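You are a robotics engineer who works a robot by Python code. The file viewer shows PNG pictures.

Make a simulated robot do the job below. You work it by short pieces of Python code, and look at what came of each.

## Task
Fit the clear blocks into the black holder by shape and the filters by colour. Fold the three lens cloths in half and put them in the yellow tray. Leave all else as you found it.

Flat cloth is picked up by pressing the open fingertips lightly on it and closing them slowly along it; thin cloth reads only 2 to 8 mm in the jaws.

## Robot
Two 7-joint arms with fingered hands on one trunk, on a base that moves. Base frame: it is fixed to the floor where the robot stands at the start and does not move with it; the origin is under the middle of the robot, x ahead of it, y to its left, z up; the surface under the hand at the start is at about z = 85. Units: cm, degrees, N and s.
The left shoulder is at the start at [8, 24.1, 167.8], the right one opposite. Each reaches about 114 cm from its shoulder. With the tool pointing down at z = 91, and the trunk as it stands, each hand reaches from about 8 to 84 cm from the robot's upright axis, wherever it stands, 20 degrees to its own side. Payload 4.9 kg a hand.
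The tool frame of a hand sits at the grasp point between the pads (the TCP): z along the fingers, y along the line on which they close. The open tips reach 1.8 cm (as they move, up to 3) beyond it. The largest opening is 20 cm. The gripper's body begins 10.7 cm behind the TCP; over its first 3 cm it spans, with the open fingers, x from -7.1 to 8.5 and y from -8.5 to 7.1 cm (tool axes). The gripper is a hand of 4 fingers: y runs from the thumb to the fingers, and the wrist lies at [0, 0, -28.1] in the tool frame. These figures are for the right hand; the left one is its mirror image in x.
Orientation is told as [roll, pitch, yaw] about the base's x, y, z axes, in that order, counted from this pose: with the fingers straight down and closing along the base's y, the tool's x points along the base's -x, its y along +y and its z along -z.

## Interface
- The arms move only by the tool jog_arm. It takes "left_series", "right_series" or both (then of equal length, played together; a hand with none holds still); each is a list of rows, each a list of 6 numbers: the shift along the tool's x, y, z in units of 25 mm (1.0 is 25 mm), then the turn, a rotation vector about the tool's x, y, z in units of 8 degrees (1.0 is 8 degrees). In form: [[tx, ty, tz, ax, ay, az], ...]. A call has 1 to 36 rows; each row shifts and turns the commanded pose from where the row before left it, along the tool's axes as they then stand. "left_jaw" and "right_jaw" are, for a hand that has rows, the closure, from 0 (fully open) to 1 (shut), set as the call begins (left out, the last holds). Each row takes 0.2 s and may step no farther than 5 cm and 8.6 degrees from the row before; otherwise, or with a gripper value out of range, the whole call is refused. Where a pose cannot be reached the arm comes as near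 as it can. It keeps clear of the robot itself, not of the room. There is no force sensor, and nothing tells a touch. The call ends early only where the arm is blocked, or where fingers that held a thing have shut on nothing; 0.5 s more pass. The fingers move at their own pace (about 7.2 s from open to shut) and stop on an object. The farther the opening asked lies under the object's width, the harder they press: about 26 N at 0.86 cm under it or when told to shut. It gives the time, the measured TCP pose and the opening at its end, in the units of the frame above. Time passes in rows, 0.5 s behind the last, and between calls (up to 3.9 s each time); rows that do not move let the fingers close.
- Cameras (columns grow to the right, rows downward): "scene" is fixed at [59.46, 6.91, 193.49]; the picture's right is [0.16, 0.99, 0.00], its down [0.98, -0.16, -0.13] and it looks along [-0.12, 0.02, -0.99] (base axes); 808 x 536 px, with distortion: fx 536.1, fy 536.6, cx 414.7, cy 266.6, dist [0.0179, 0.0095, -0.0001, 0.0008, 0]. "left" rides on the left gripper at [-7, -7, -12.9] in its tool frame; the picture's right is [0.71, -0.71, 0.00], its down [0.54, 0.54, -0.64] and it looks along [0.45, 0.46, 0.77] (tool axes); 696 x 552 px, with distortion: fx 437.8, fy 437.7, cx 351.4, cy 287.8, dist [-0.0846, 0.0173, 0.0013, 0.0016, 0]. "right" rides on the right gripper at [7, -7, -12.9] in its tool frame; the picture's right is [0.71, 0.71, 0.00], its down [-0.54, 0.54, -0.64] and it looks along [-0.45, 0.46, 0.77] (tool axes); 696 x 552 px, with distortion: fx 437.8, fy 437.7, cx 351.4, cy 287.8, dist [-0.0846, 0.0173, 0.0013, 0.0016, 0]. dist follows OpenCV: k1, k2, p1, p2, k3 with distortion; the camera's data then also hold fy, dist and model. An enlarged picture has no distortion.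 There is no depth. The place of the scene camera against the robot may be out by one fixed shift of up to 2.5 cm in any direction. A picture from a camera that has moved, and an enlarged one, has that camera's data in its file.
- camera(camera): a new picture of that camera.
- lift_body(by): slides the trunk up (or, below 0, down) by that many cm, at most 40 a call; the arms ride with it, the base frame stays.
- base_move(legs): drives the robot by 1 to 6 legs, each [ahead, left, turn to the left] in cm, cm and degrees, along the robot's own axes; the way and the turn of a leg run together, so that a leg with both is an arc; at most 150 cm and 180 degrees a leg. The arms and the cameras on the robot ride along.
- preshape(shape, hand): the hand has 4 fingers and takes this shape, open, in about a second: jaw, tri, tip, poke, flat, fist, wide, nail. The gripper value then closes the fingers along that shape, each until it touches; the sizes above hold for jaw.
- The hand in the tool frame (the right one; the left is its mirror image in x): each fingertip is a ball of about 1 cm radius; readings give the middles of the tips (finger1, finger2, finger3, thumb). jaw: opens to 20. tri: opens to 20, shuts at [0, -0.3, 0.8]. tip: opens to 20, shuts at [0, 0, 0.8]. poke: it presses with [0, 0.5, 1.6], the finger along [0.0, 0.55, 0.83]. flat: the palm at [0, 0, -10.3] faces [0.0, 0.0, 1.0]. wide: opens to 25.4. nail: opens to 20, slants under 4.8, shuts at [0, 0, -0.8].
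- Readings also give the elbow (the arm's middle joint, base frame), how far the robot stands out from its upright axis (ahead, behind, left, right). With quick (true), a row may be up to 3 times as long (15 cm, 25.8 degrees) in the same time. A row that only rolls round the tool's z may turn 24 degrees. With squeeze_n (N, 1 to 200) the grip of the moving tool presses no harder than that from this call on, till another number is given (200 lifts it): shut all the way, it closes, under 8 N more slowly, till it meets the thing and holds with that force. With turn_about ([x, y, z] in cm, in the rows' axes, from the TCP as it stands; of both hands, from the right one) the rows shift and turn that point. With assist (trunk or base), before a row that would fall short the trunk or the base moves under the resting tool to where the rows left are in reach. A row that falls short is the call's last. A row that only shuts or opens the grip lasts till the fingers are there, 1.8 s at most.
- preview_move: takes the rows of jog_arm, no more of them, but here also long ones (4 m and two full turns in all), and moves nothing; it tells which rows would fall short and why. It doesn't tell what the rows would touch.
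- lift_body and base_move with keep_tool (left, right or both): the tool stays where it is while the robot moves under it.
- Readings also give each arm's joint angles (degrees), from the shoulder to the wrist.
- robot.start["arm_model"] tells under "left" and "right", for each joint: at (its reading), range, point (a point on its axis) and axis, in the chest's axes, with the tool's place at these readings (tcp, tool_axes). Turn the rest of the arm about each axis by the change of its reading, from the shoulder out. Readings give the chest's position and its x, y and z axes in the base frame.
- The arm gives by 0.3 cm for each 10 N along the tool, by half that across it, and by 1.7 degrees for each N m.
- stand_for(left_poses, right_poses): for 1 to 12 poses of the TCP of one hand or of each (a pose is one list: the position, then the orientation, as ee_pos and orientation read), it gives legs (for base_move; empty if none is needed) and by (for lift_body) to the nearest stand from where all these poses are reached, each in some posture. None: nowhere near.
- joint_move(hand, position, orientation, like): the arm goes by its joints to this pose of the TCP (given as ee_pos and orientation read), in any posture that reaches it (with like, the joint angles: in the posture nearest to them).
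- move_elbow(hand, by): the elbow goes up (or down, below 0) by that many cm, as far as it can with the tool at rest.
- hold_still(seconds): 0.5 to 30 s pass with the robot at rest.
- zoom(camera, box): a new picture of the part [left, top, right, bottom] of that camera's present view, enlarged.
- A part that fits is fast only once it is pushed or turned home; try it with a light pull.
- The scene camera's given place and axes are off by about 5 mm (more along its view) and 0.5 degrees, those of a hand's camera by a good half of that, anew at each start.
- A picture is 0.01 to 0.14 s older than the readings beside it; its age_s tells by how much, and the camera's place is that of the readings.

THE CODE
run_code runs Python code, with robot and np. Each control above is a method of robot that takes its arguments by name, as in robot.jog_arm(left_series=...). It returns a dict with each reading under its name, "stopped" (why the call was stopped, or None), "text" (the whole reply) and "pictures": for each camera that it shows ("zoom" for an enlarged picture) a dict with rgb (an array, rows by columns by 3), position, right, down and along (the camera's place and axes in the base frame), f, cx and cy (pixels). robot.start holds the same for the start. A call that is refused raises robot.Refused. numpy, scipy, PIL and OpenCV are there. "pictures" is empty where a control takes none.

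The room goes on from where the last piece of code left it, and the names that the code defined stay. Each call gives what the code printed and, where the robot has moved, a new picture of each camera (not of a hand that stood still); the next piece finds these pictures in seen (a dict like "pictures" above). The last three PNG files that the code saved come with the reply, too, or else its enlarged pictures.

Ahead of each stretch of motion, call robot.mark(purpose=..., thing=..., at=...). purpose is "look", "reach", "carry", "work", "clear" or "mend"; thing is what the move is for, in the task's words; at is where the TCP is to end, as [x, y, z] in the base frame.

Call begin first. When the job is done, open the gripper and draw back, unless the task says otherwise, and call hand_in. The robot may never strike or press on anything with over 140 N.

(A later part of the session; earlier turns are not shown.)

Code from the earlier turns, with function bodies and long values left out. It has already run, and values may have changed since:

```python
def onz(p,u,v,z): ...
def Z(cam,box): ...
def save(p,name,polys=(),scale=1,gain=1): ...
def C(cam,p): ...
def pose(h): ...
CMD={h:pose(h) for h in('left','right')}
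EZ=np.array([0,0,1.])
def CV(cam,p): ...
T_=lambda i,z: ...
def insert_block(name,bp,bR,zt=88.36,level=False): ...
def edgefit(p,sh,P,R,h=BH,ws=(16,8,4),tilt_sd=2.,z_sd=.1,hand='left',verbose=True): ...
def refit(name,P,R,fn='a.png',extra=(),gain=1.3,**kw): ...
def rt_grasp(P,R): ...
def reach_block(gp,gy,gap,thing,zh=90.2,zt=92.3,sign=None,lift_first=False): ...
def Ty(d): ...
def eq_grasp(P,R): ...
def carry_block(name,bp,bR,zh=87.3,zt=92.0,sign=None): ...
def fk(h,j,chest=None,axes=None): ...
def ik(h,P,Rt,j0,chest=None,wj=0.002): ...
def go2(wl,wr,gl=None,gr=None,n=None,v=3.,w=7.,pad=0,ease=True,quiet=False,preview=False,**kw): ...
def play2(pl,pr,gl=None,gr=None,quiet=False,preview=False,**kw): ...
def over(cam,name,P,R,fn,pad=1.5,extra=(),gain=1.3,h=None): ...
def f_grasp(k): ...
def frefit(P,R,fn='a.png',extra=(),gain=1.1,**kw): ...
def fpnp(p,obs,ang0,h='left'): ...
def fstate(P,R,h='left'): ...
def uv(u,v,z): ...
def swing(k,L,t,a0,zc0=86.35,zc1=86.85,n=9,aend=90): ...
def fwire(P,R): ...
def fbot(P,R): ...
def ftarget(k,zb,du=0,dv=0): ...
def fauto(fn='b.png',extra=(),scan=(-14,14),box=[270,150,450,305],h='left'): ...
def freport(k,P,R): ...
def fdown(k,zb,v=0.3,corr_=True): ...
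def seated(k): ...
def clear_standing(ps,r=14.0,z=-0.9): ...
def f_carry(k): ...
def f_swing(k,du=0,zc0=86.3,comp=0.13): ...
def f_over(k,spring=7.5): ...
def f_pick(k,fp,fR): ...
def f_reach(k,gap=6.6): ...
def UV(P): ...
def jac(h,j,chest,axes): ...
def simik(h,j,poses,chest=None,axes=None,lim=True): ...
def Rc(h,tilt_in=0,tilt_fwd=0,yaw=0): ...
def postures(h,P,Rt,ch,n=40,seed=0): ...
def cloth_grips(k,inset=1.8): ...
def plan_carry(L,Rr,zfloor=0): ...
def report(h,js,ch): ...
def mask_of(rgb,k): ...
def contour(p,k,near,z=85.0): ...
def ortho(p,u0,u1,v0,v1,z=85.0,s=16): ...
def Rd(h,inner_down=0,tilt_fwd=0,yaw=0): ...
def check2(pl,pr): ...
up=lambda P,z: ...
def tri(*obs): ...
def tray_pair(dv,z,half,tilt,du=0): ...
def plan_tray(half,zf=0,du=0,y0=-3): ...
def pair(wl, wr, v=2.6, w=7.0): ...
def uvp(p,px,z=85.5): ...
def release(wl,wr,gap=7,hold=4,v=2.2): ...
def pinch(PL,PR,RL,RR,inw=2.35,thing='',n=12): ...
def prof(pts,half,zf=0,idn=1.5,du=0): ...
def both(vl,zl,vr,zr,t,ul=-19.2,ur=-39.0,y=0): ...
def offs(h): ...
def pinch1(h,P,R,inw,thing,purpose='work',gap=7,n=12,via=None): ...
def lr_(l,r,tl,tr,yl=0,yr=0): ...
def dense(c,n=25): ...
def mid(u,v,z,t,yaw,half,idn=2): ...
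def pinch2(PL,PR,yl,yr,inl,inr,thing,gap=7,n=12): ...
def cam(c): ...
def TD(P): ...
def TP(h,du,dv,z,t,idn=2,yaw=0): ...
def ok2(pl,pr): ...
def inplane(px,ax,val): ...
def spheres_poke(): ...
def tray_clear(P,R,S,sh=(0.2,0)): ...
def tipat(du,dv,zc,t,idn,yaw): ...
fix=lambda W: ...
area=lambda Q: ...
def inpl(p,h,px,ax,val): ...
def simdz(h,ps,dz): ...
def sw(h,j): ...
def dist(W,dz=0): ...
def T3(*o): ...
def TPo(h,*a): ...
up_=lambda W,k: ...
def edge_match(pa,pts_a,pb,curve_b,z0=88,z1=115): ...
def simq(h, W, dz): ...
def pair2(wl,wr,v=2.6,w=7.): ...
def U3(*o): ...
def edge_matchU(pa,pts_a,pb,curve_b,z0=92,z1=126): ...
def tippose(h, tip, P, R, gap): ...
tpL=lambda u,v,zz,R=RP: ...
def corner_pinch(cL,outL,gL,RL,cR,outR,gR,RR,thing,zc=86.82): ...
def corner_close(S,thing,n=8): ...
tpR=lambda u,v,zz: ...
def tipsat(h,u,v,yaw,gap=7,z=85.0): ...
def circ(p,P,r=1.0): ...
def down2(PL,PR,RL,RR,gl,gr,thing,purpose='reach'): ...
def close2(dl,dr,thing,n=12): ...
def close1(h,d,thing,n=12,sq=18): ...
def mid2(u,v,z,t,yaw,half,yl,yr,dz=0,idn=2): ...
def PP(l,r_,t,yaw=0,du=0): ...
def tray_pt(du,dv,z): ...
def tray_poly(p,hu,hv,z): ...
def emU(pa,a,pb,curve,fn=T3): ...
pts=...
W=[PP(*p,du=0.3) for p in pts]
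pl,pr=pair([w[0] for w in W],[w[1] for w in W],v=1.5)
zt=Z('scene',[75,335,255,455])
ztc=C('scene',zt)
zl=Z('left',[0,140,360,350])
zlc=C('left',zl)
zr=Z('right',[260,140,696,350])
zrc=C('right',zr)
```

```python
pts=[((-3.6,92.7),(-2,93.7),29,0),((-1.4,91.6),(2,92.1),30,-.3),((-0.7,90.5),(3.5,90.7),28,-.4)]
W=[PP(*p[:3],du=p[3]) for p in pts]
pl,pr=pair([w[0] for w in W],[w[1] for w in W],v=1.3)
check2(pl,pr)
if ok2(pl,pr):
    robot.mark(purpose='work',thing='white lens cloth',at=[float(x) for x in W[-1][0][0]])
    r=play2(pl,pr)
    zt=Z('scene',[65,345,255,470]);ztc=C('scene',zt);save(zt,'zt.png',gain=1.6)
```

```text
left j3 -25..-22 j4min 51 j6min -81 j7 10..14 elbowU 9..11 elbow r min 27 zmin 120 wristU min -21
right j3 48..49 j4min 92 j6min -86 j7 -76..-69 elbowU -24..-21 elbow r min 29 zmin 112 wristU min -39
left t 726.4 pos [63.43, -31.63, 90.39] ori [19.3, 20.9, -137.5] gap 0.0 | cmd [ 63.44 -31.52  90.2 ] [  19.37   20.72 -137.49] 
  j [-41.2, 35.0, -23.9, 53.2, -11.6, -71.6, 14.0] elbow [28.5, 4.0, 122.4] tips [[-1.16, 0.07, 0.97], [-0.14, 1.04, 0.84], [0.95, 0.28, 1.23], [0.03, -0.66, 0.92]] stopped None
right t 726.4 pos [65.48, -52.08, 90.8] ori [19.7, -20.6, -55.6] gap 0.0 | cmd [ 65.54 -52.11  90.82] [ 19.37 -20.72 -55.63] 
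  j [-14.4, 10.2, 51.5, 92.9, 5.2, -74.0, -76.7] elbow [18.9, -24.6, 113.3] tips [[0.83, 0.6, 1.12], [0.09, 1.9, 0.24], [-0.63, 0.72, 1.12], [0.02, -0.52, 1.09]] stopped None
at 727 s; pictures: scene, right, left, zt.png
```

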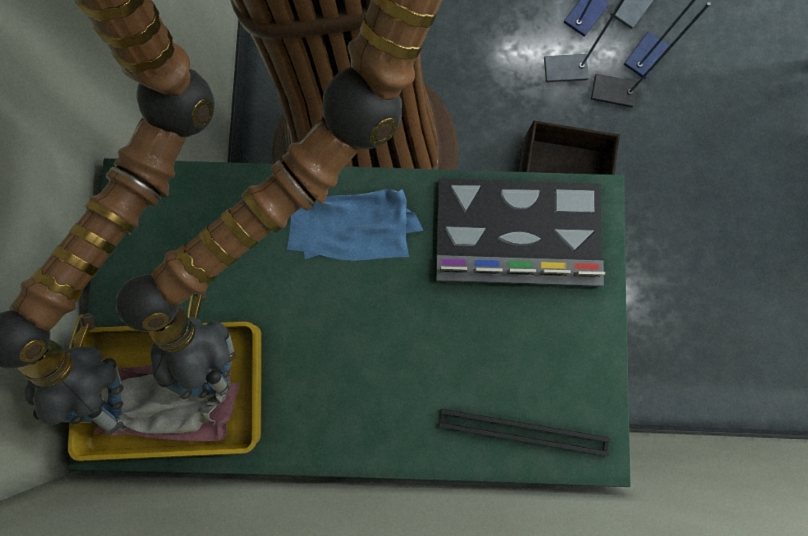

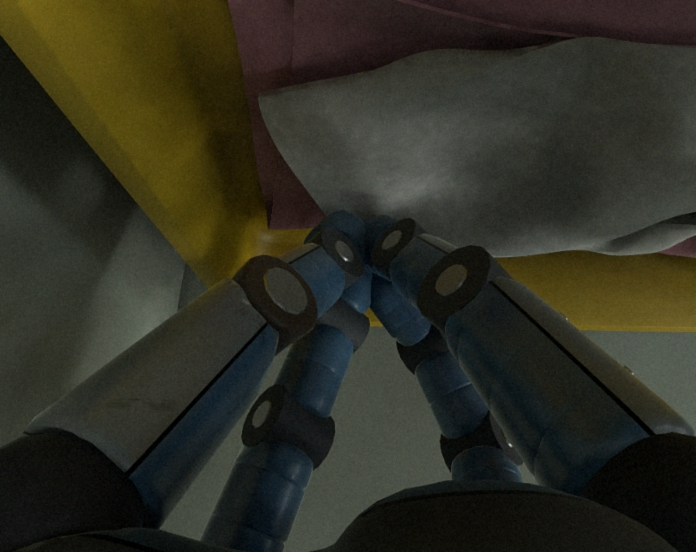

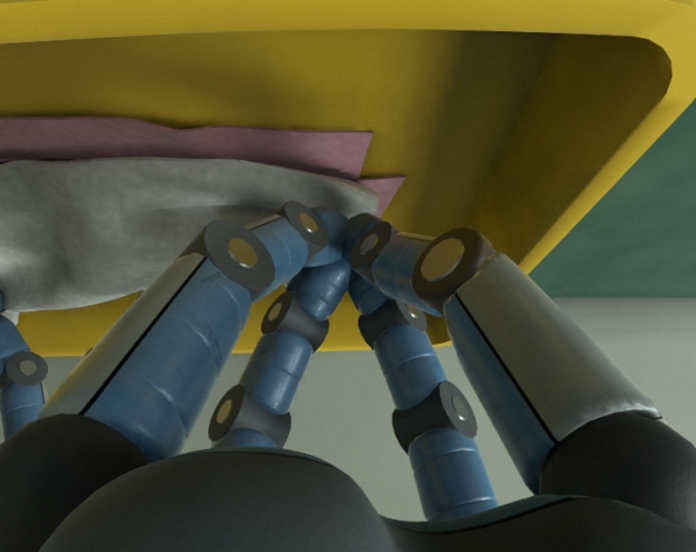

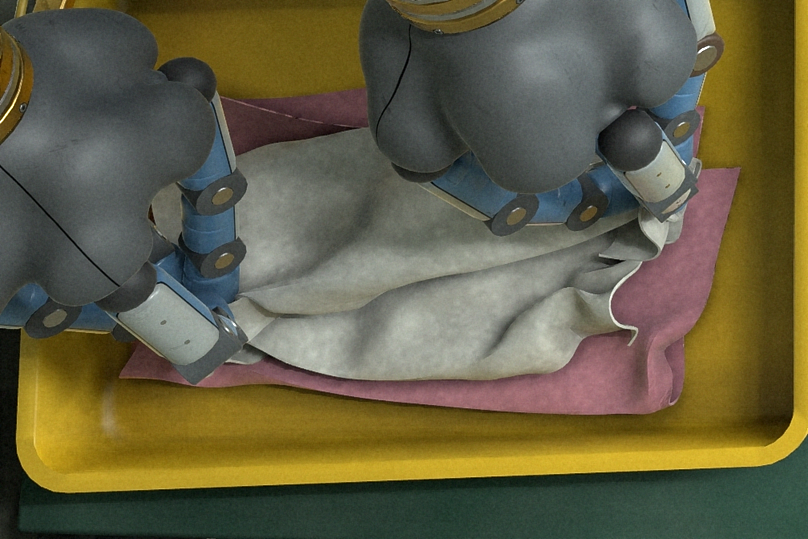

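```python
z2=Z('scene',[165,370,245,430]);z2c=C('scene',z2);save(z2,'z2.png',gain=1.6)
z3=Z('scene',[90,375,180,440]);z3c=C('scene',z3);save(z3,'z3.png',gain=1.8)
zr=Z('right',[400,120,696,330]);save(zr,'zr.png',gain=2);zrc=C('right',zr)
pl_=C('left',seen['left']);pr_=C('right',seen['right'])
print('crease R end',T3((pr_,259,96),(ztc,152,207)))
for px in [(260,150),(310,140),(365,128)]: print('crease scene',TD(onz(ztc,*px,86.6)))
for px in [(260,96),(340,78),(440,50),(580,38),(690,45)]: print('crease right cam',TD(onz(pr_,*px,86.3)))
for px in [(20,161),(150,158),(250,162),(340,180),(378,195)]: print('crease left cam',TD(onz(pl_,*px,86.3)))
for px in [(250,310),(320,315),(380,295),(450,275),(550,248),(640,220),(600,256),(660,255)]: print('top edge',TD(onz(ztc,*px,87)))
for px in [(330,378),(430,378),(550,370),(630,345)]: print('bottom edge',TD(onz(ztc,*px,86)))
```

```text
crease R end ([-14.2, 0.6], 85.55, 4.7)
crease scene [-9.  -1.8]
crease scene [-6.8 -2.1]
crease scene [-4.3 -2.6]
crease right cam [-13.8  -0.3]
crease right cam [-11.1  -1.1]
crease right cam [-8.1 -2.1]
crease right cam [-4.2 -2.7]
crease right cam [-1.  -2.7]
crease left cam [-3.  -2.9]
crease left cam [ 2.1 -2.7]
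crease left cam [ 5.9 -2.3]
crease left cam [ 9.4 -0.9]
crease left cam [11.1  0.2]
top edge [-9.1  5.2]
top edge [-5.9  5.5]
top edge [-3.3  4.8]
top edge [-0.2  4. ]
top edge [4.3 3. ]
top edge [8.3 2. ]
top edge [6.5 3.5]
top edge [9.2 3.5]
bottom edge [-5.9  8.4]
bottom edge [-1.4  8.6]
bottom edge [3.9 8.5]
bottom edge [7.5 7.6]
at 730 s; pictures: z2.png, z3.png, zr.png
```

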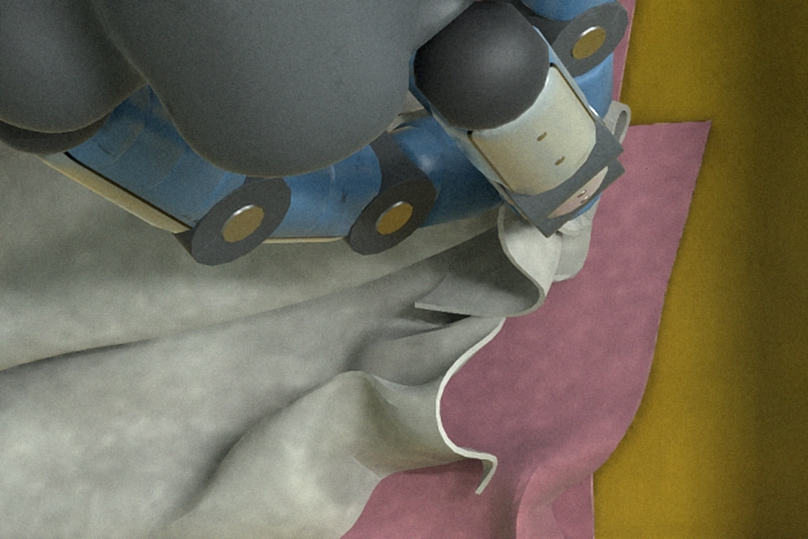

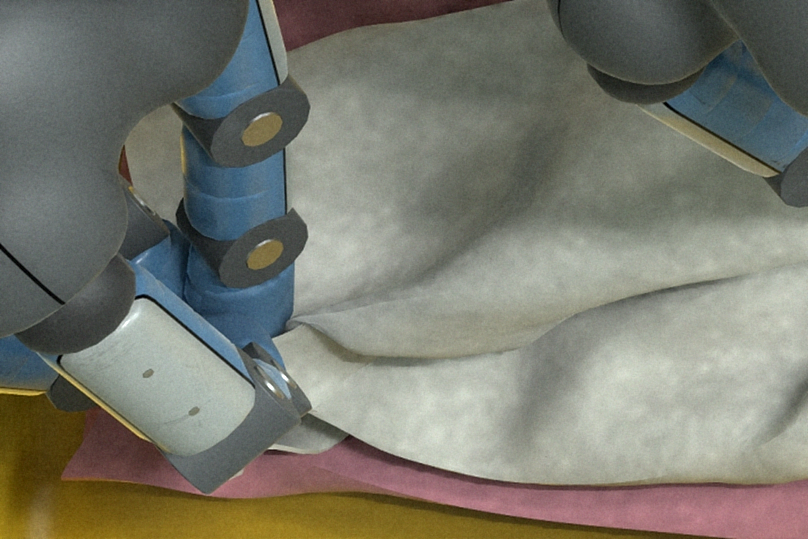

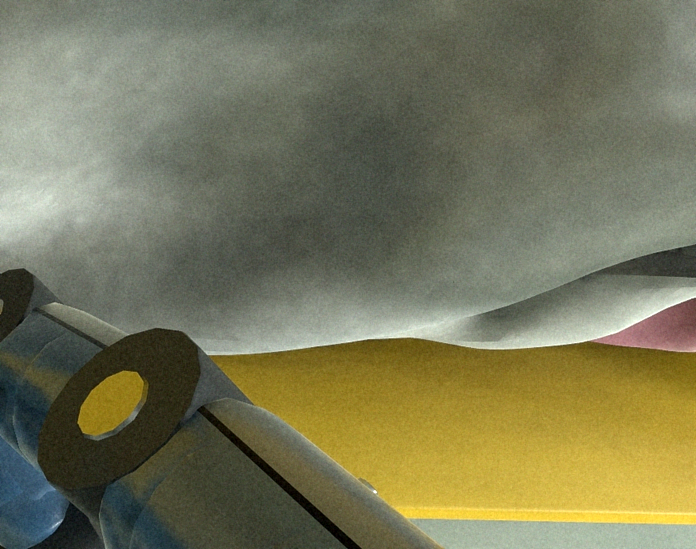

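```python
pts=[((-1.5,95),(1.5,96.5),27,-.4),((1,103),(2,106),25,-.3),((3.5,110),(3.5,113.6),25,0),((1,112.5),(1,116),25,3)]
W=[PP(*p[:3],du=p[3]) for p in pts]
W+=[mid2(-12,60,114.5,26,3,10.1,3,3,-3.5),mid2(3,49,112.5,28,0,10.1,0,0,-3.5),mid2(7.3,44.3,108.5,28,0,10.1,0,0,-3.5)]
pl,pr=pair([w[0] for w in W],[w[1] for w in W],v=2.3)
check2(pl,pr);print(len(pl),ok2(pl,pr))
```

```text
left j3 -24..-14 j4min 53 j6min -109 j7 -35..13 elbowU 9..24 elbow r min 24 zmin 112 wristU min -21
right j3 15..64 j4min 93 j6min -114 j7 -80..-4 elbowU -30..-17 elbow r min 27 zmin 112 wristU min -39
34 True
at 732 s; pictures: scene
```

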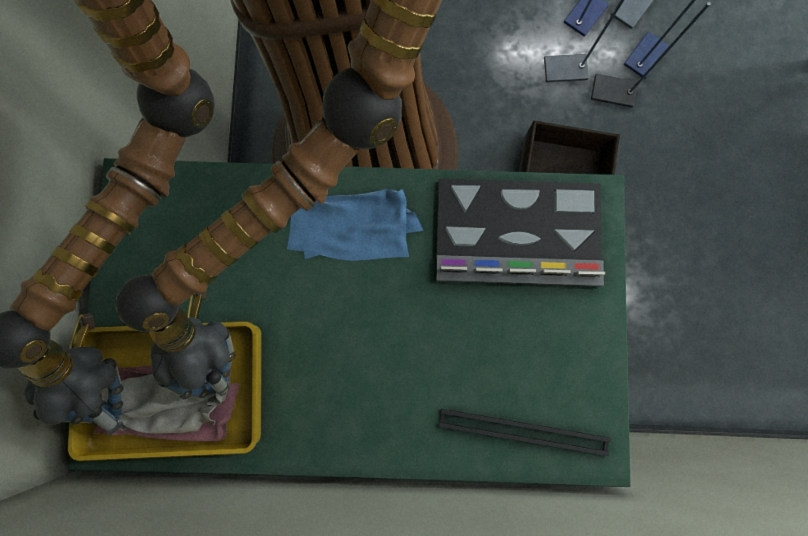

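```python
robot.mark(purpose='mend',thing='white lens cloth',at=[float(x) for x in W[-1][0][0]])
r=play2(pl,pr)
```

```text
left t 739.9 pos [46.71, 8.75, 106.92] ori [19.5, 20.6, -141.4] gap 0.0 | cmd [ 46.77   8.82 106.75] [  19.37   20.72 -141.69] 
  j [-12.9, -15.9, -13.2, 138.5, -12.1, -95.7, -34.4] elbow [-0.4, 25.1, 112.8] tips [[-1.16, 0.07, 0.97], [-0.14, 1.04, 0.84], [0.95, 0.28, 1.23], [0.03, -0.66, 0.92]] stopped None
right t 739.9 pos [42.91, -11.03, 110.27] ori [19.3, -20.7, -59.7] gap 0.0 | cmd [ 43.   -11.02 110.25] [ 19.37 -20.72 -59.83] 
  j [-53.9, -15.4, 14.6, 143.4, -20.3, -110.6, -3.6] elbow [4.2, -31.1, 112.7] tips [[0.83, 0.6, 1.12], [0.09, 1.9, 0.24], [-0.63, 0.72, 1.12], [0.02, -0.52, 1.09]] stopped None
at 740 s; pictures: scene, right, left
```

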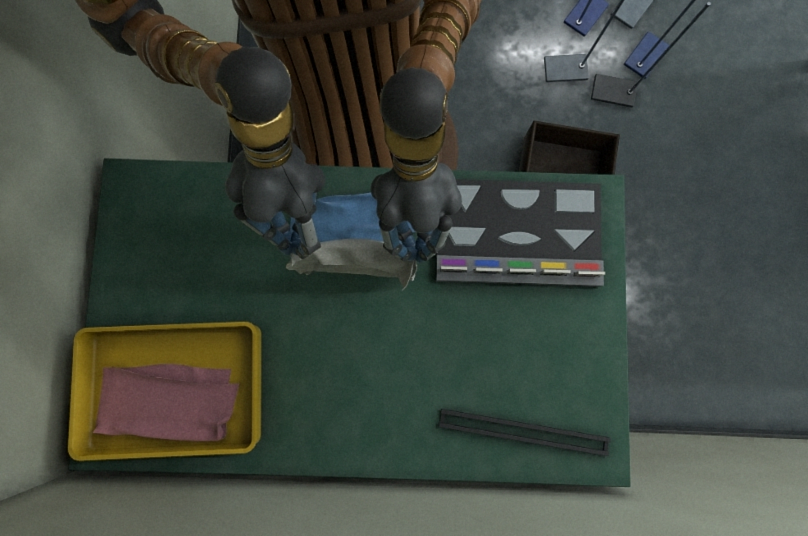

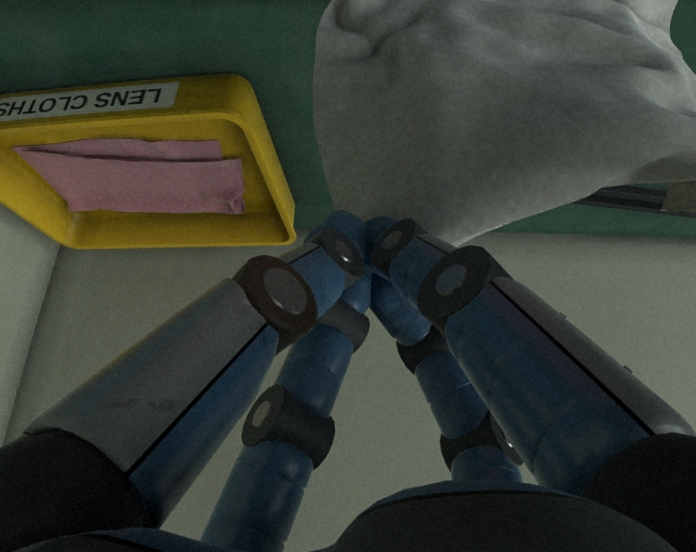

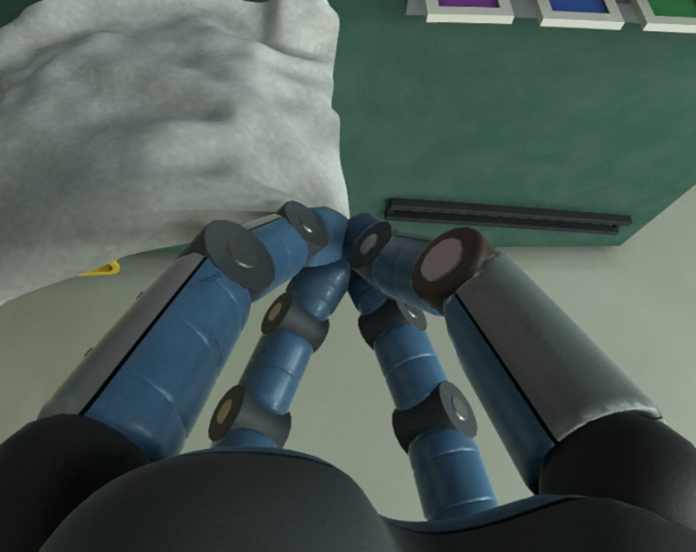

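```python
W=[mid2(7.4,47.5,104.2,28,0,10.1,0,0,-3.5),mid2(7.7,54,99,28,2,10.2,3,-2,-3),mid2(8.1,61,93.4,29,5.5,10.4,8,-6,-1.7),mid2(8.5,65.7,89.9,30,9,10.6,12,-10,-.3)]
pl,pr=pair([w[0] for w in W],[w[1] for w in W],v=1.6)
check2(pl,pr)
if ok2(pl,pr):
    robot.mark(purpose='mend',thing='white lens cloth',at=[float(x) for x in W[-1][0][0]])
    r=play2(pl,pr)
    z1=Z('scene',[270,260,470,430]);save(z1,'z1.png',gain=1.2);z1c=C('scene',z1)
```

```text
left j3 -13..-12 j4min 94 j6min -95 j7 -35..-18 elbowU 24..25 elbow r min 24 zmin 112 wristU min 15
right j3 15..28 j4min 95 j6min -109 j7 -7..-4 elbowU -30..-18 elbow r min 25 zmin 112 wristU min -2
left t 746.8 pos [66.37, 6.63, 89.8] ori [20.6, 21.9, -129.1] gap 0.0 | cmd [66.46  6.68 89.75] [  21.     22.02 -129.1 ] 
  j [-11.5, 3.3, -12.4, 95.1, -14.2, -72.3, -18.0] elbow [14.2, 22.0, 112.5] tips [[-1.16, 0.07, 0.97], [-0.1, 0.95, 0.82], [0.95, 0.28, 1.23], [0.03, -0.66, 0.92]] stopped None
right t 746.8 pos [65.78, -14.55, 90.07] ori [20.9, -21.9, -70.4] gap 0.0 | cmd [ 65.81 -14.51  90.05] [ 21.   -22.02 -70.43] 
  j [-42.9, 2.4, 25.0, 96.7, -21.4, -76.6, -4.9] elbow [13.3, -21.5, 112.4] tips [[0.83, 0.6, 1.12], [0.09, 1.9, 0.24], [-0.63, 0.72, 1.12], [0.02, -0.52, 1.09]] stopped None
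at 747 s; pictures: scene, right, left, z1.png
```

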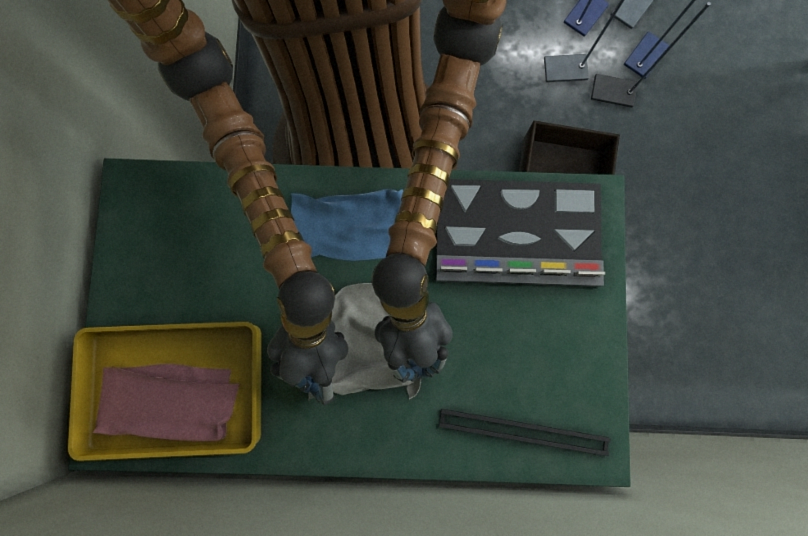

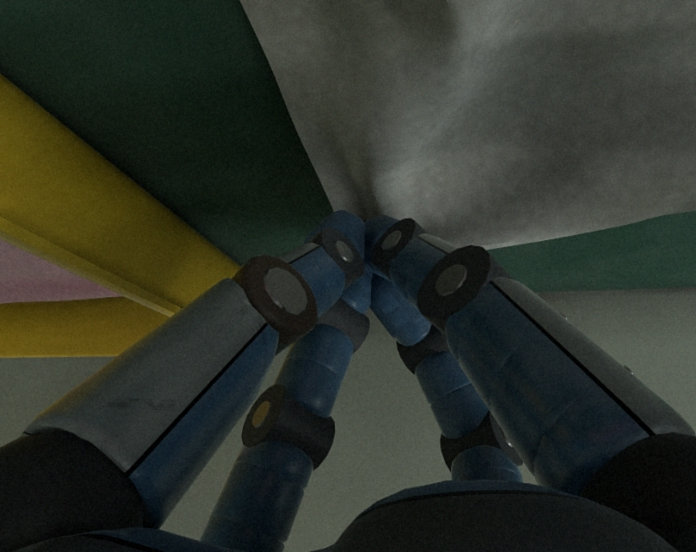

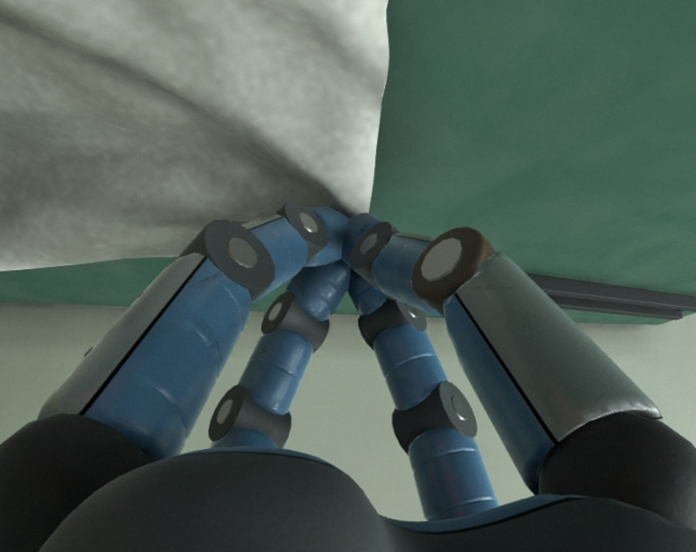

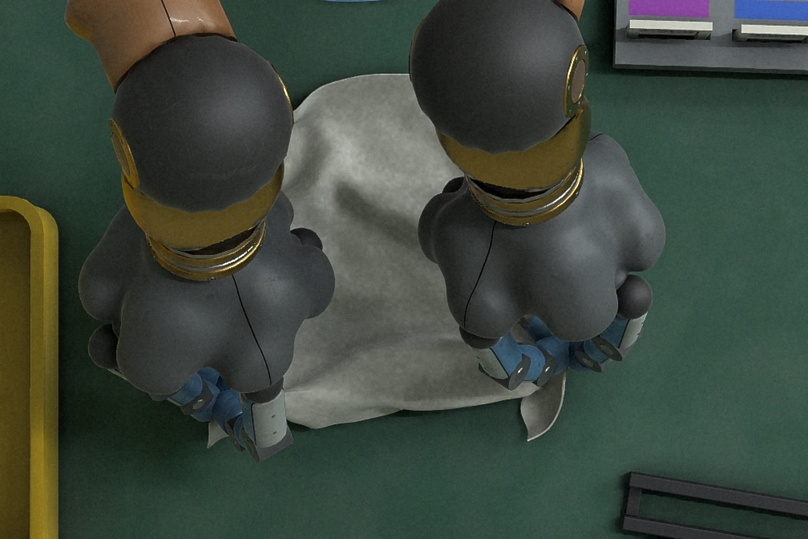

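```python
z2=Z('scene',[300,360,430,420]);save(z2,'z2.png',gain=1.5);z2c=C('scene',z2)
pl_=C('left',seen['left']);pr_=C('right',seen['right'])
cr=np.array([(490,249),(540,241),(600,230),(650,219),(696,212)],float);cl=np.array([(0,270),(60,266),(120,260),(180,256)],float)
for a in [(300,426),(340,426),(380,416),(410,410),(460,408),(500,403)]:
    print(a,emU(z1c,a,pr_,cr,U3),emU(z1c,a,pl_,cl,U3))
for px in [(528,440),(208,447),(370,75),(310,92),(410,73)]: print(px,uvp(z1c,px,85.5))
```

```text
(300, 426) (([3.1, 70.0, 88.3], 0.3), array([490., 249.])) (([3.2, 70.1, 88.1], 4.6), array([  0., 270.]))
(340, 426) (([5.5, 70.0, 88.0], 0.2), array([548., 239.])) (([5.5, 70.0, 87.9], 0.2), array([ 45., 267.]))
(380, 416) (([7.8, 69.3, 87.9], 0.3), array([614., 227.])) (([7.8, 69.3, 87.9], 0.2), array([ 92., 263.]))
(410, 410) (([9.6, 68.9, 87.8], 0.2), array([665., 217.])) (([9.6, 68.9, 87.7], 0.1), array([130., 259.]))
(460, 408) (([11.9, 69.2, 87.2], 23.3), array([696., 212.])) (([12.3, 68.7, 87.6], 8.2), array([180., 256.]))
(500, 403) (([13.4, 69.5, 86.6], 54.5), array([696., 212.])) (([13.5, 68.1, 87.9], 34.7), array([180., 256.]))
(528, 440) [16.81 70.72]
(208, 447) [-2.89 71.77]
(370, 75) [ 6.04 48.44]
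(310, 92) [ 2.29 49.65]
(410, 73) [ 8.56 48.24]
at 749 s; pictures: z2.png
```

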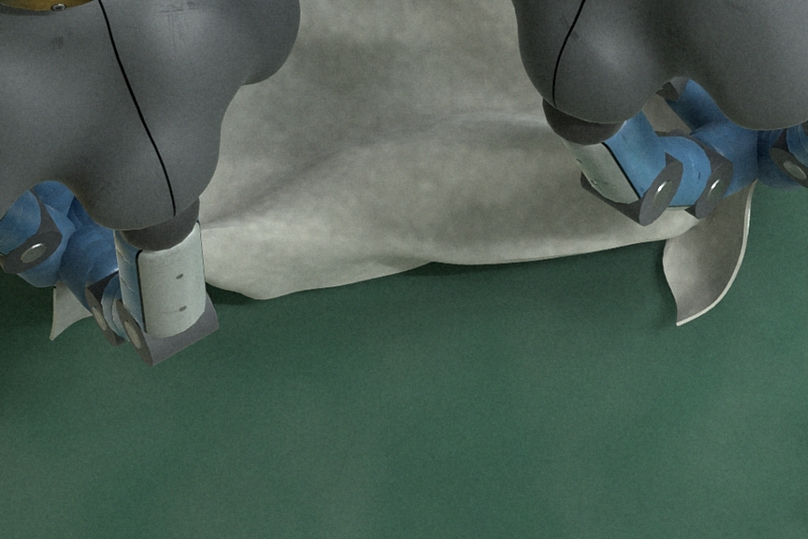

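```python
PL0=UV(CMD['left'][0]);PR0=UV(CMD['right'][0])
wl=[(uv(PL0[0],PL0[1]-1.0,88.6),Rd('left',2,29,12)),(uv(PL0[0]+.2,PL0[1]-3.0,87.9),Rd('left',2,26,12))]
wr=[(uv(PR0[0],PR0[1]-0.3,88.8),Rd('right',2,29,-10)),(uv(PR0[0]+.4,PR0[1]-1.2,87.9),Rd('right',2,26,-10))]
robot.mark(purpose='mend',thing='white lens cloth',at=[float(x) for x in wl[-1][0]])
pl,pr=pair(wl,wr,v=0.8);r=play2(pl,pr,quiet=True)
z2=Z('scene',[290,350,440,420]);save(z2,'z2.png',gain=1.5)
```

```text
at 751 s; pictures: scene, right, left, z2.png
```

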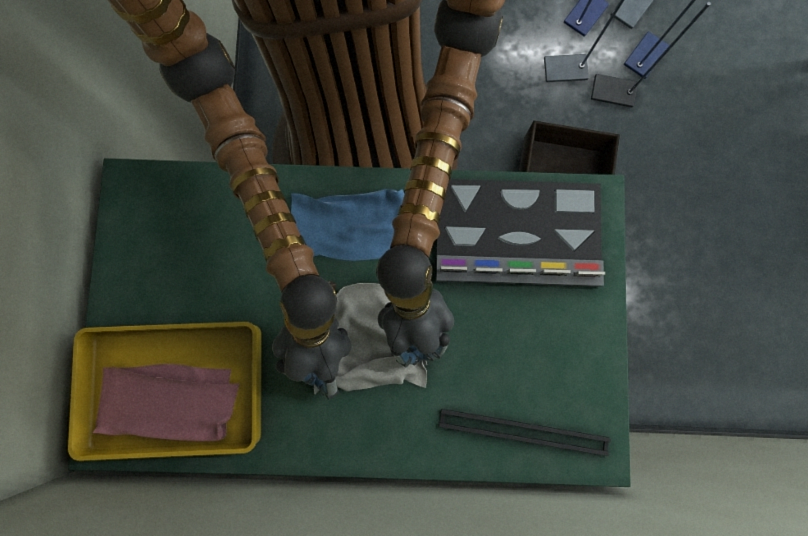

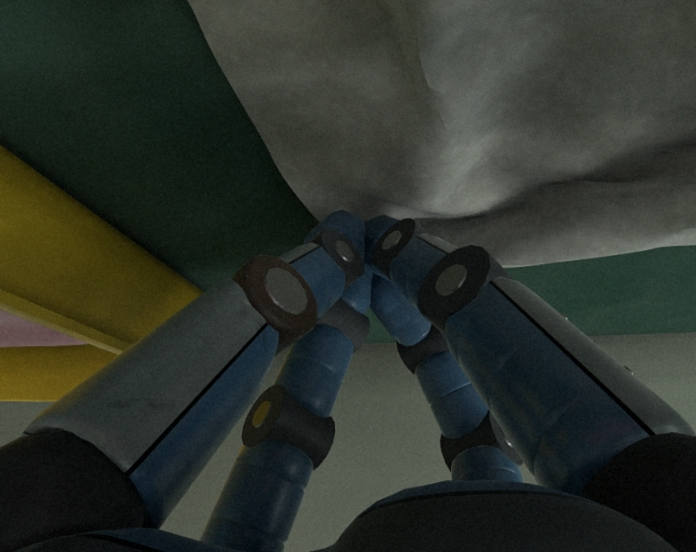

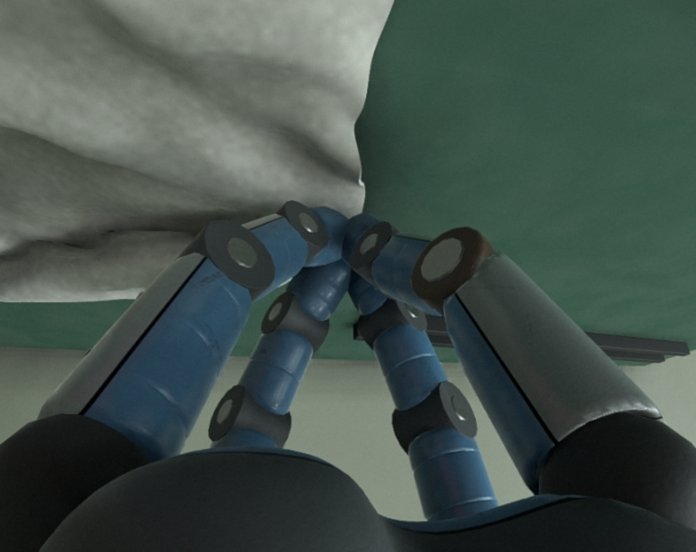

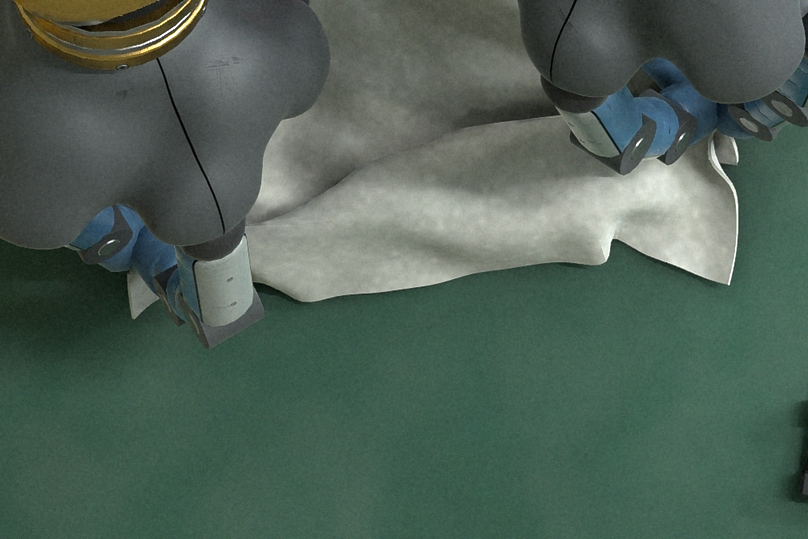

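```python
robot.mark(purpose='clear',thing='white lens cloth',at=[float(x) for x in uv(28,61,96)])
L0=CMD['left'];R0_=CMD['right']
play2([(L0[0]+z*EZ,L0[1]) for z in(0,0,.1,.2,.3,.4,.5)],[(R0_[0]+z*EZ,R0_[1]) for z in(0,0,.1,.2,.3,.4,.5)],gl=4.5,gr=4.5,quiet=True)
wl=[(uv(19.8,61,92),Rd('left',2,20,10)),(uv(28,61,96),Rd('left',2,4,0))]
wr=[(uv(-2.2,66,92.5),Rd('right',2,20,-8)),(uv(-9,62,97),Rd('right',2,4,0))]
pl,pr=pair(wl,wr,v=2.0);r=play2(pl,pr,gl=7,gr=7)
z1=Z('scene',[275,265,465,415]);save(z1,'z1.png',gain=1.25);z1c=C('scene',z1)
```

```text
left t 756.1 pos [65.07, 16.09, 96.11] ori [1.7, 4.1, -145.5] gap 6.93 | cmd [65.16 16.12 96.  ] [   1.42    4.24 -145.64] 
  j [-3.1, 14.2, -7.1, 95.4, 0.1, -105.2, -45.6] elbow [22.9, 22.9, 114.5] tips [[-4.43, 0.04, 0.86], [0.05, 4.45, 0.81], [4.36, 0.02, 0.81], [-0.01, -4.46, 0.82]] stopped None
right t 756.1 pos [59.18, -20.42, 97.02] ori [1.6, -4.1, -55.9] gap 6.93 | cmd [ 59.23 -20.42  97.  ] [  1.42  -4.24 -55.88] 
  j [-37.2, 8.3, 35.1, 106.0, -7.8, -108.9, -34.5] elbow [17.3, -20.0, 113.1] tips [[4.47, 0.0, 0.86], [0.05, 4.41, 0.72], [-4.41, 0.05, 0.77], [-0.03, -4.56, 0.79]] stopped None
at 756 s; pictures: scene, right, left, z1.png
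```

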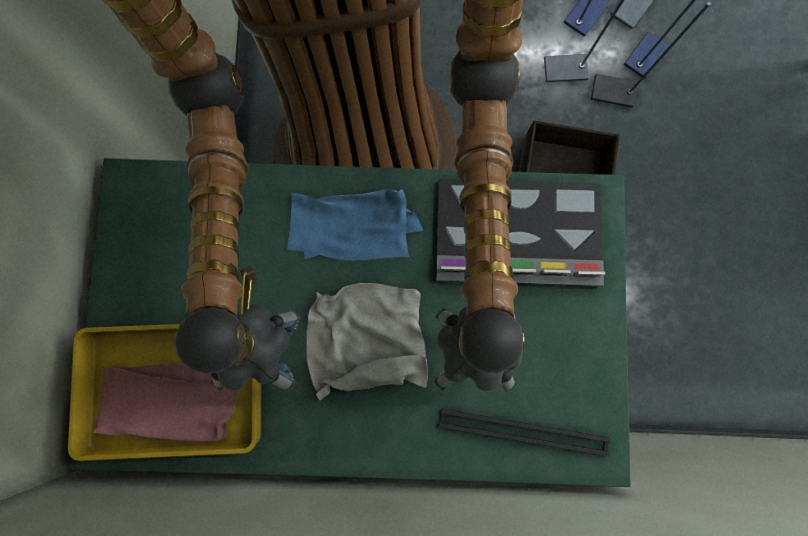

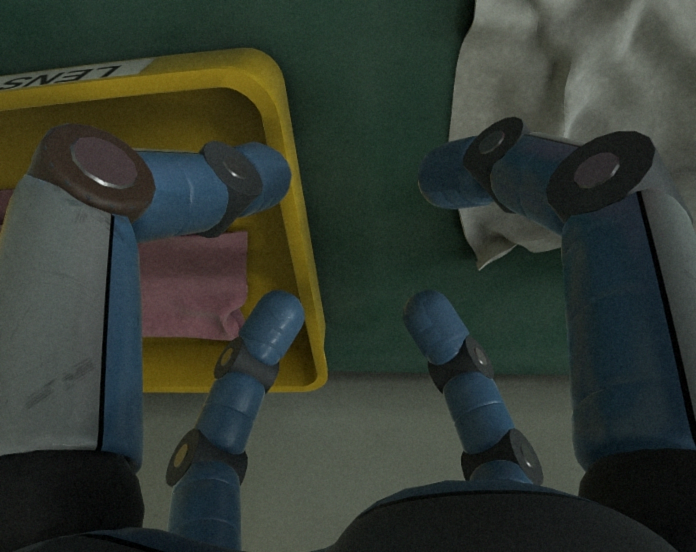

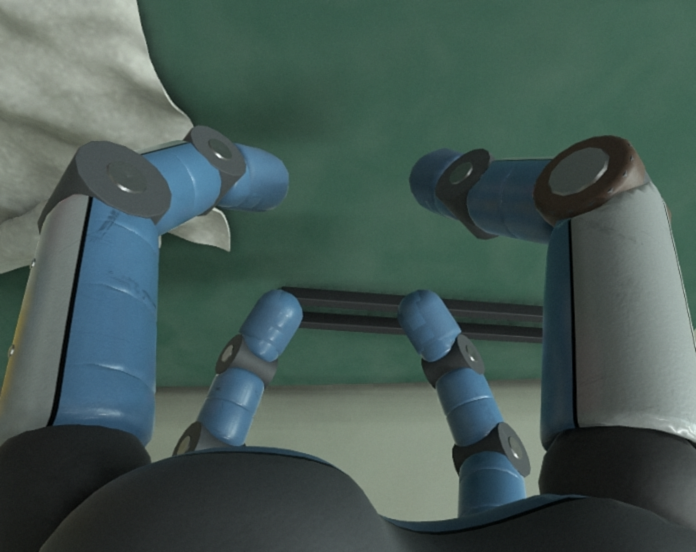

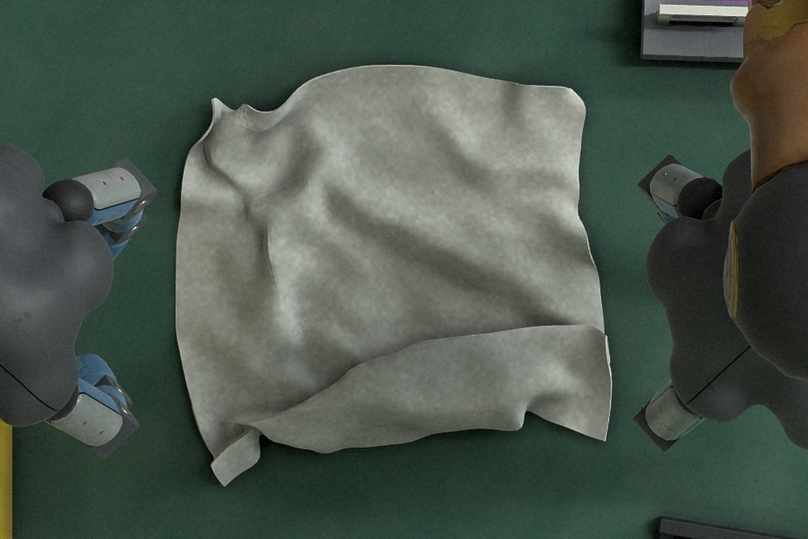

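```python
for nm,px in [('TR',(217,97)),('TL',(585,95)),('BL',(605,440)),('BR',(224,486)),('TRin',(232,137)),('BLin',(570,400)),('pleat',(560,325)),('topmid',(390,66)),('botmid',(400,440)),('Rmid',(177,290)),('Lmid',(598,270))]: print(nm,uvp(z1c,px,85.5))
pl_=C('left',seen['left']);pr_=C('right',seen['right'])
print(U3((z1c,605,440),(pl_,230,251)),U3((z1c,224,486),(pr_,478,269)))
print(offs('left'),offs('right'))
zz=Z('scene',[300,275,370,325]);save(zz,'zz.png',gain=1.4)
zz=Z('scene',[375,345,445,395]);save(zz,'zz2.png',gain=1.2)
```

```text
TR [-2.17 50.4 ]
TL [18.36 49.62]
BL [20.04 68.45]
BR [-0.61 71.57]
TRin [-1.21 52.6 ]
BLin [18.06 66.37]
pleat [17.38 62.34]
topmid [ 7.41 48.35]
botmid [ 8.86 68.81]
Rmid [-3.78 61.12]
Lmid [19.38 59.27]
([20.1, 68.5, 85.4], 0.6) ([-0.6, 71.6, 85.8], 1.3)
[-0.09 -0.03  0.11] [-0.05 -0.    0.02]
at 756 s; pictures: zz.png, zz2.png
```

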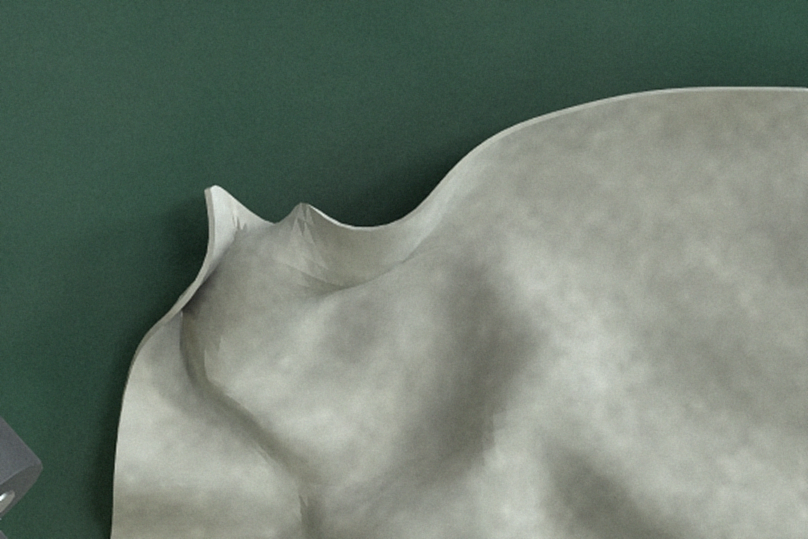

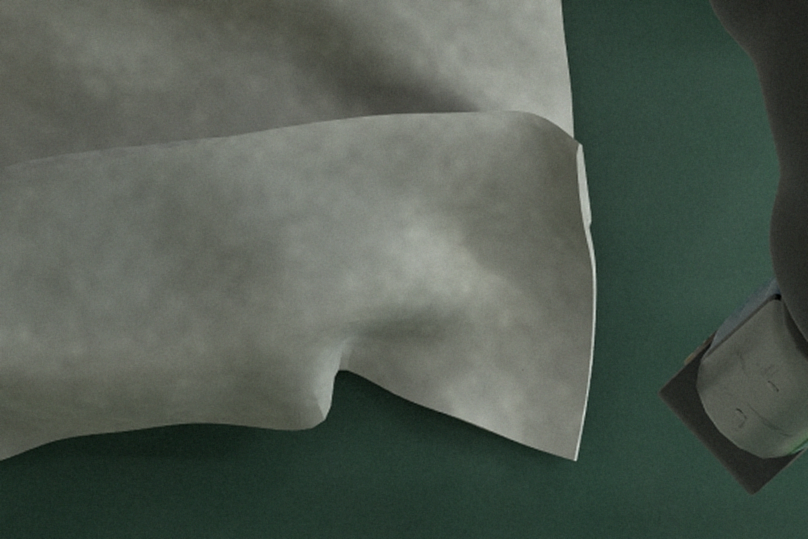

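```python
RLv=Rd('left',0,0,0);RRv=Rd('right',0,0,0)
def PT(h,u,v,z,R=None): return (uv(u,v,z),(RLv if h=='left' else RRv) if R is None else R)
robot.mark(purpose='mend',thing='white lens cloth',at=[float(x) for x in uv(18.5,66.6,86.6)])
pl,pr=pair([PT('left',20.5,65.5,92),PT('left',18.5,66.6,89),PT('left',18.5,66.6,86.6)],[PT('right',-2.5,55,93),PT('right',-0.5,53,89.5),PT('right',-0.5,53,86.75)],v=1.2)
print(len(pl));r=play2(pl,pr,gl=0.5,gr=0.5)
pl,pr=pair([PT('left',19.0,69.3,86.6),PT('left',19.4,71.5,86.6),PT('left',19.4,71.5,86.55)],[PT('right',-0.6,51.7,86.75),PT('right',-0.9,50.2,86.75),PT('right',-3.0,48.1,86.8)],v=0.7)
r=play2(pl,pr)
z1=Z('scene',[275,265,465,415]);save(z1,'z1.png',gain=1.25);z1c=C('scene',z1)
```

```text
17
left t 759.9 pos [68.8, 5.65, 87.05] ori [0.1, -0.1, -145.7] gap 0.44 | cmd [68.88  5.74 86.6 ] [   0.      0.   -145.76] 
  j [-11.2, 24.1, -9.1, 68.5, 3.8, -92.2, -36.2] elbow [29.4, 19.3, 117.7] tips [[-1.32, -0.03, 0.79], [-0.05, 1.29, 0.79], [1.28, 0.02, 0.81], [0.05, -1.19, 0.93]] stopped None
right t 759.9 pos [51.95, -10.17, 87.06] ori [0.2, 0.1, -55.5] gap 0.48 | cmd [ 51.97 -10.39  86.75] [  0.     0.   -55.76] 
  j [-45.1, 0.3, 27.8, 99.8, 0.0, -99.7, -17.1] elbow [12.2, -22.6, 112.1] tips [[1.29, 0.12, 0.8], [0.0, 1.29, 0.83], [-1.27, -0.02, 0.81], [-0.06, -1.24, 0.81]] stopped None
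left t 763.2 pos [73.69, 5.48, 87.0] ori [0.0, -0.4, -145.7] gap 0.4 | cmd [73.86  5.71 86.55] [   0.      0.   -145.76] 
  j [-11.3, 32.1, -8.7, 55.7, 4.9, -87.6, -37.4] elbow [34.5, 18.3, 121.1] tips [[-1.18, 0.1, 0.9], [-0.02, 1.22, 0.81], [1.15, 0.01, 0.74], [-0.05, -1.31, 0.97]] stopped None
right t 763.2 pos [46.7, -11.78, 87.01] ori [0.4, 0.0, -55.6] gap 0.55 | cmd [ 46.69 -11.93  86.8 ] [  0.     0.   -55.76] 
  j [-45.9, -7.6, 25.2, 107.0, 3.3, -99.7, -12.9] elbow [7.8, -26.8, 112.0] tips [[1.33, -0.1, 0.77], [0.07, 1.22, 0.74], [-1.21, 0.02, 0.82], [-0.06, -1.24, 0.81]] stopped None
at 763 s; pictures: scene, right, left, z1.png
```

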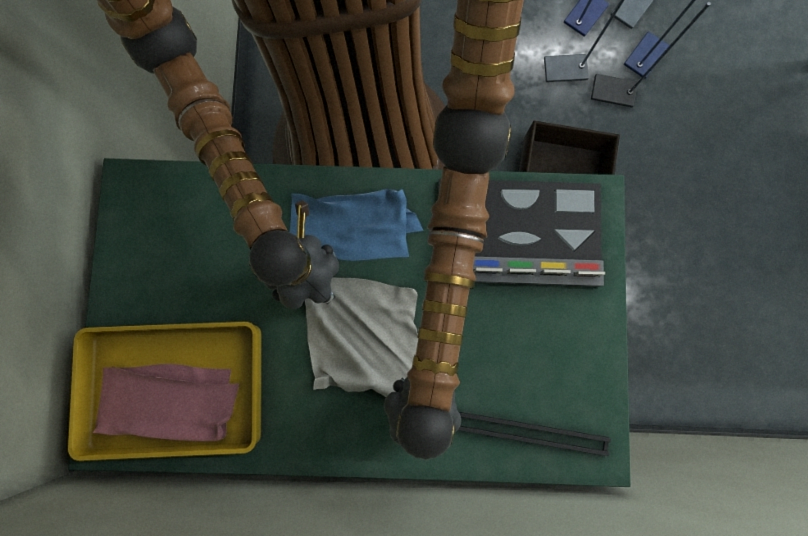

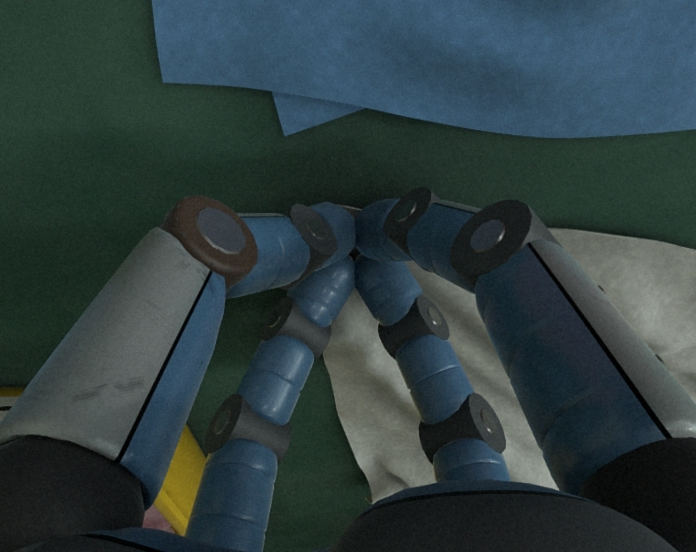

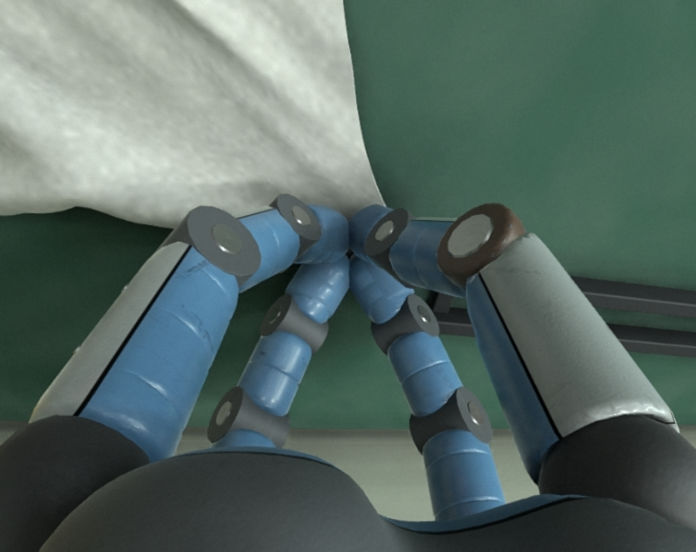

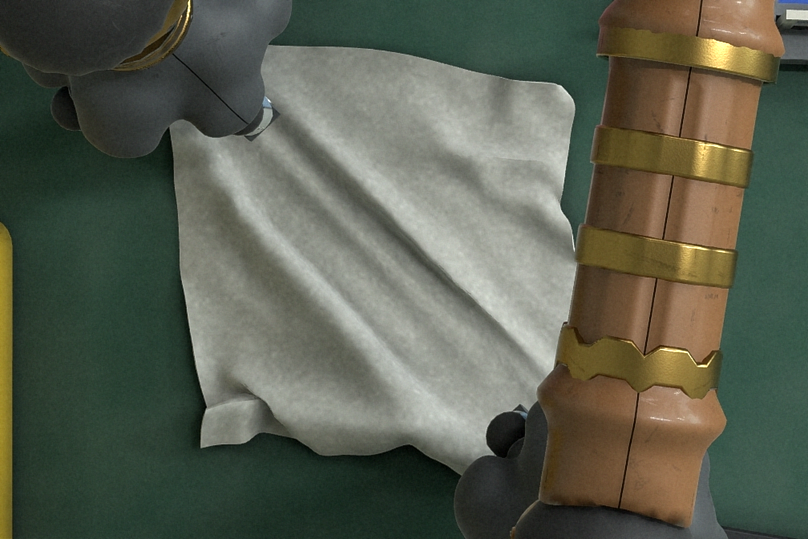

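```python
for nm,px in [('TL',(570,90)),('TLin',(543,118)),('BR',(201,447)),('BRin',(226,428))]: print(nm,uvp(z1c,px,85.3))
RL4=Rd('left',0,0,40)
robot.mark(purpose='mend',thing='white lens cloth',at=[float(x) for x in uv(16,51,86.7)])
wl=[PT('left',19.4,71.5,88.6),PT('left',19.3,60,92,Rd('left',0,0,20)),PT('left',16.2,51.5,89.3,RL4),PT('left',16,51,86.75,RL4)]
wr=[PT('right',-3,48.1,88.6),PT('right',-3,59,92),PT('right',-0.75,68,89.3),PT('right',-0.7,68.4,86.65)]
pl,pr=pair(wl,wr,v=2.0)
if ok2(pl,pr):
    r=play2(pl,pr)
    pl,pr=pair([PT('left',17,50.6,86.75,RL4),PT('left',17.8,50.4,86.75,RL4),PT('left',18.4,49.9,86.75,RL4)],[PT('right',-1.9,70.6,86.65),PT('right',-3.2,72.7,86.65),PT('right',-3.9,73.5,86.65)],v=0.7)
    r=play2(pl,pr)
    z1=Z('scene',[275,265,465,415]);save(z1,'z1.png',gain=1.25);z1c=C('scene',z1)
```

```text
TL [17.52 49.35]
TLin [16.06 50.96]
BR [-2.01 69.56]
BRin [-0.7 68.5]
left t 766.9 pos [53.02, 6.09, 87.06] ori [0.1, 0.2, -105.8] gap 0.53 | cmd [53.09  6.2  86.75] [   0.      0.   -105.76] 
  j [-16.2, 3.6, -6.3, 96.0, 0.1, -99.4, 6.6] elbow [14.4, 21.8, 112.5] tips [[-1.3, -0.05, 0.81], [0.03, 1.31, 0.79], [1.27, -0.05, 0.86], [0.05, -1.26, 0.79]] stopped None
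right t 766.9 pos [67.04, -13.43, 87.03] ori [0.0, -0.1, -55.6] gap 0.53 | cmd [ 67.07 -13.46  86.65] [  0.     0.   -55.76] 
  j [-33.4, 21.0, 33.0, 76.4, -11.3, -93.9, -33.0] elbow [25.3, -15.3, 116.4] tips [[1.33, -0.1, 0.77], [0.04, 1.37, 0.75], [-1.35, 0.01, 1.0], [-0.05, -1.32, 0.83]] stopped None
left t 769.6 pos [52.45, 8.58, 86.96] ori [0.2, 0.0, -105.9] gap 0.59 | cmd [52.46  8.76 86.75] [   0.      0.   -105.76] 
  j [-14.6, 1.6, -5.1, 98.2, 0.1, -99.5, 3.7] elbow [13.1, 22.5, 112.3] tips [[-1.17, 0.07, 0.81], [-0.09, 1.26, 0.82], [1.15, 0.11, 0.83], [-0.04, -1.15, 0.8]] stopped None
right t 769.6 pos [71.52, -17.3, 87.02] ori [0.2, 0.3, -55.5] gap 0.44 | cmd [ 71.48 -17.56  86.65] [  0.     0.   -55.76] 
  j [-26.2, 26.7, 32.7, 68.2, -13.7, -91.0, -38.3] elbow [29.8, -15.8, 118.5] tips [[1.17, 0.05, 0.81], [-0.02, 1.16, 0.82], [-1.35, 0.01, 1.0], [0.01, -1.26, 0.92]] stopped None
at 770 s; pictures: scene, right, left, z1.png
```

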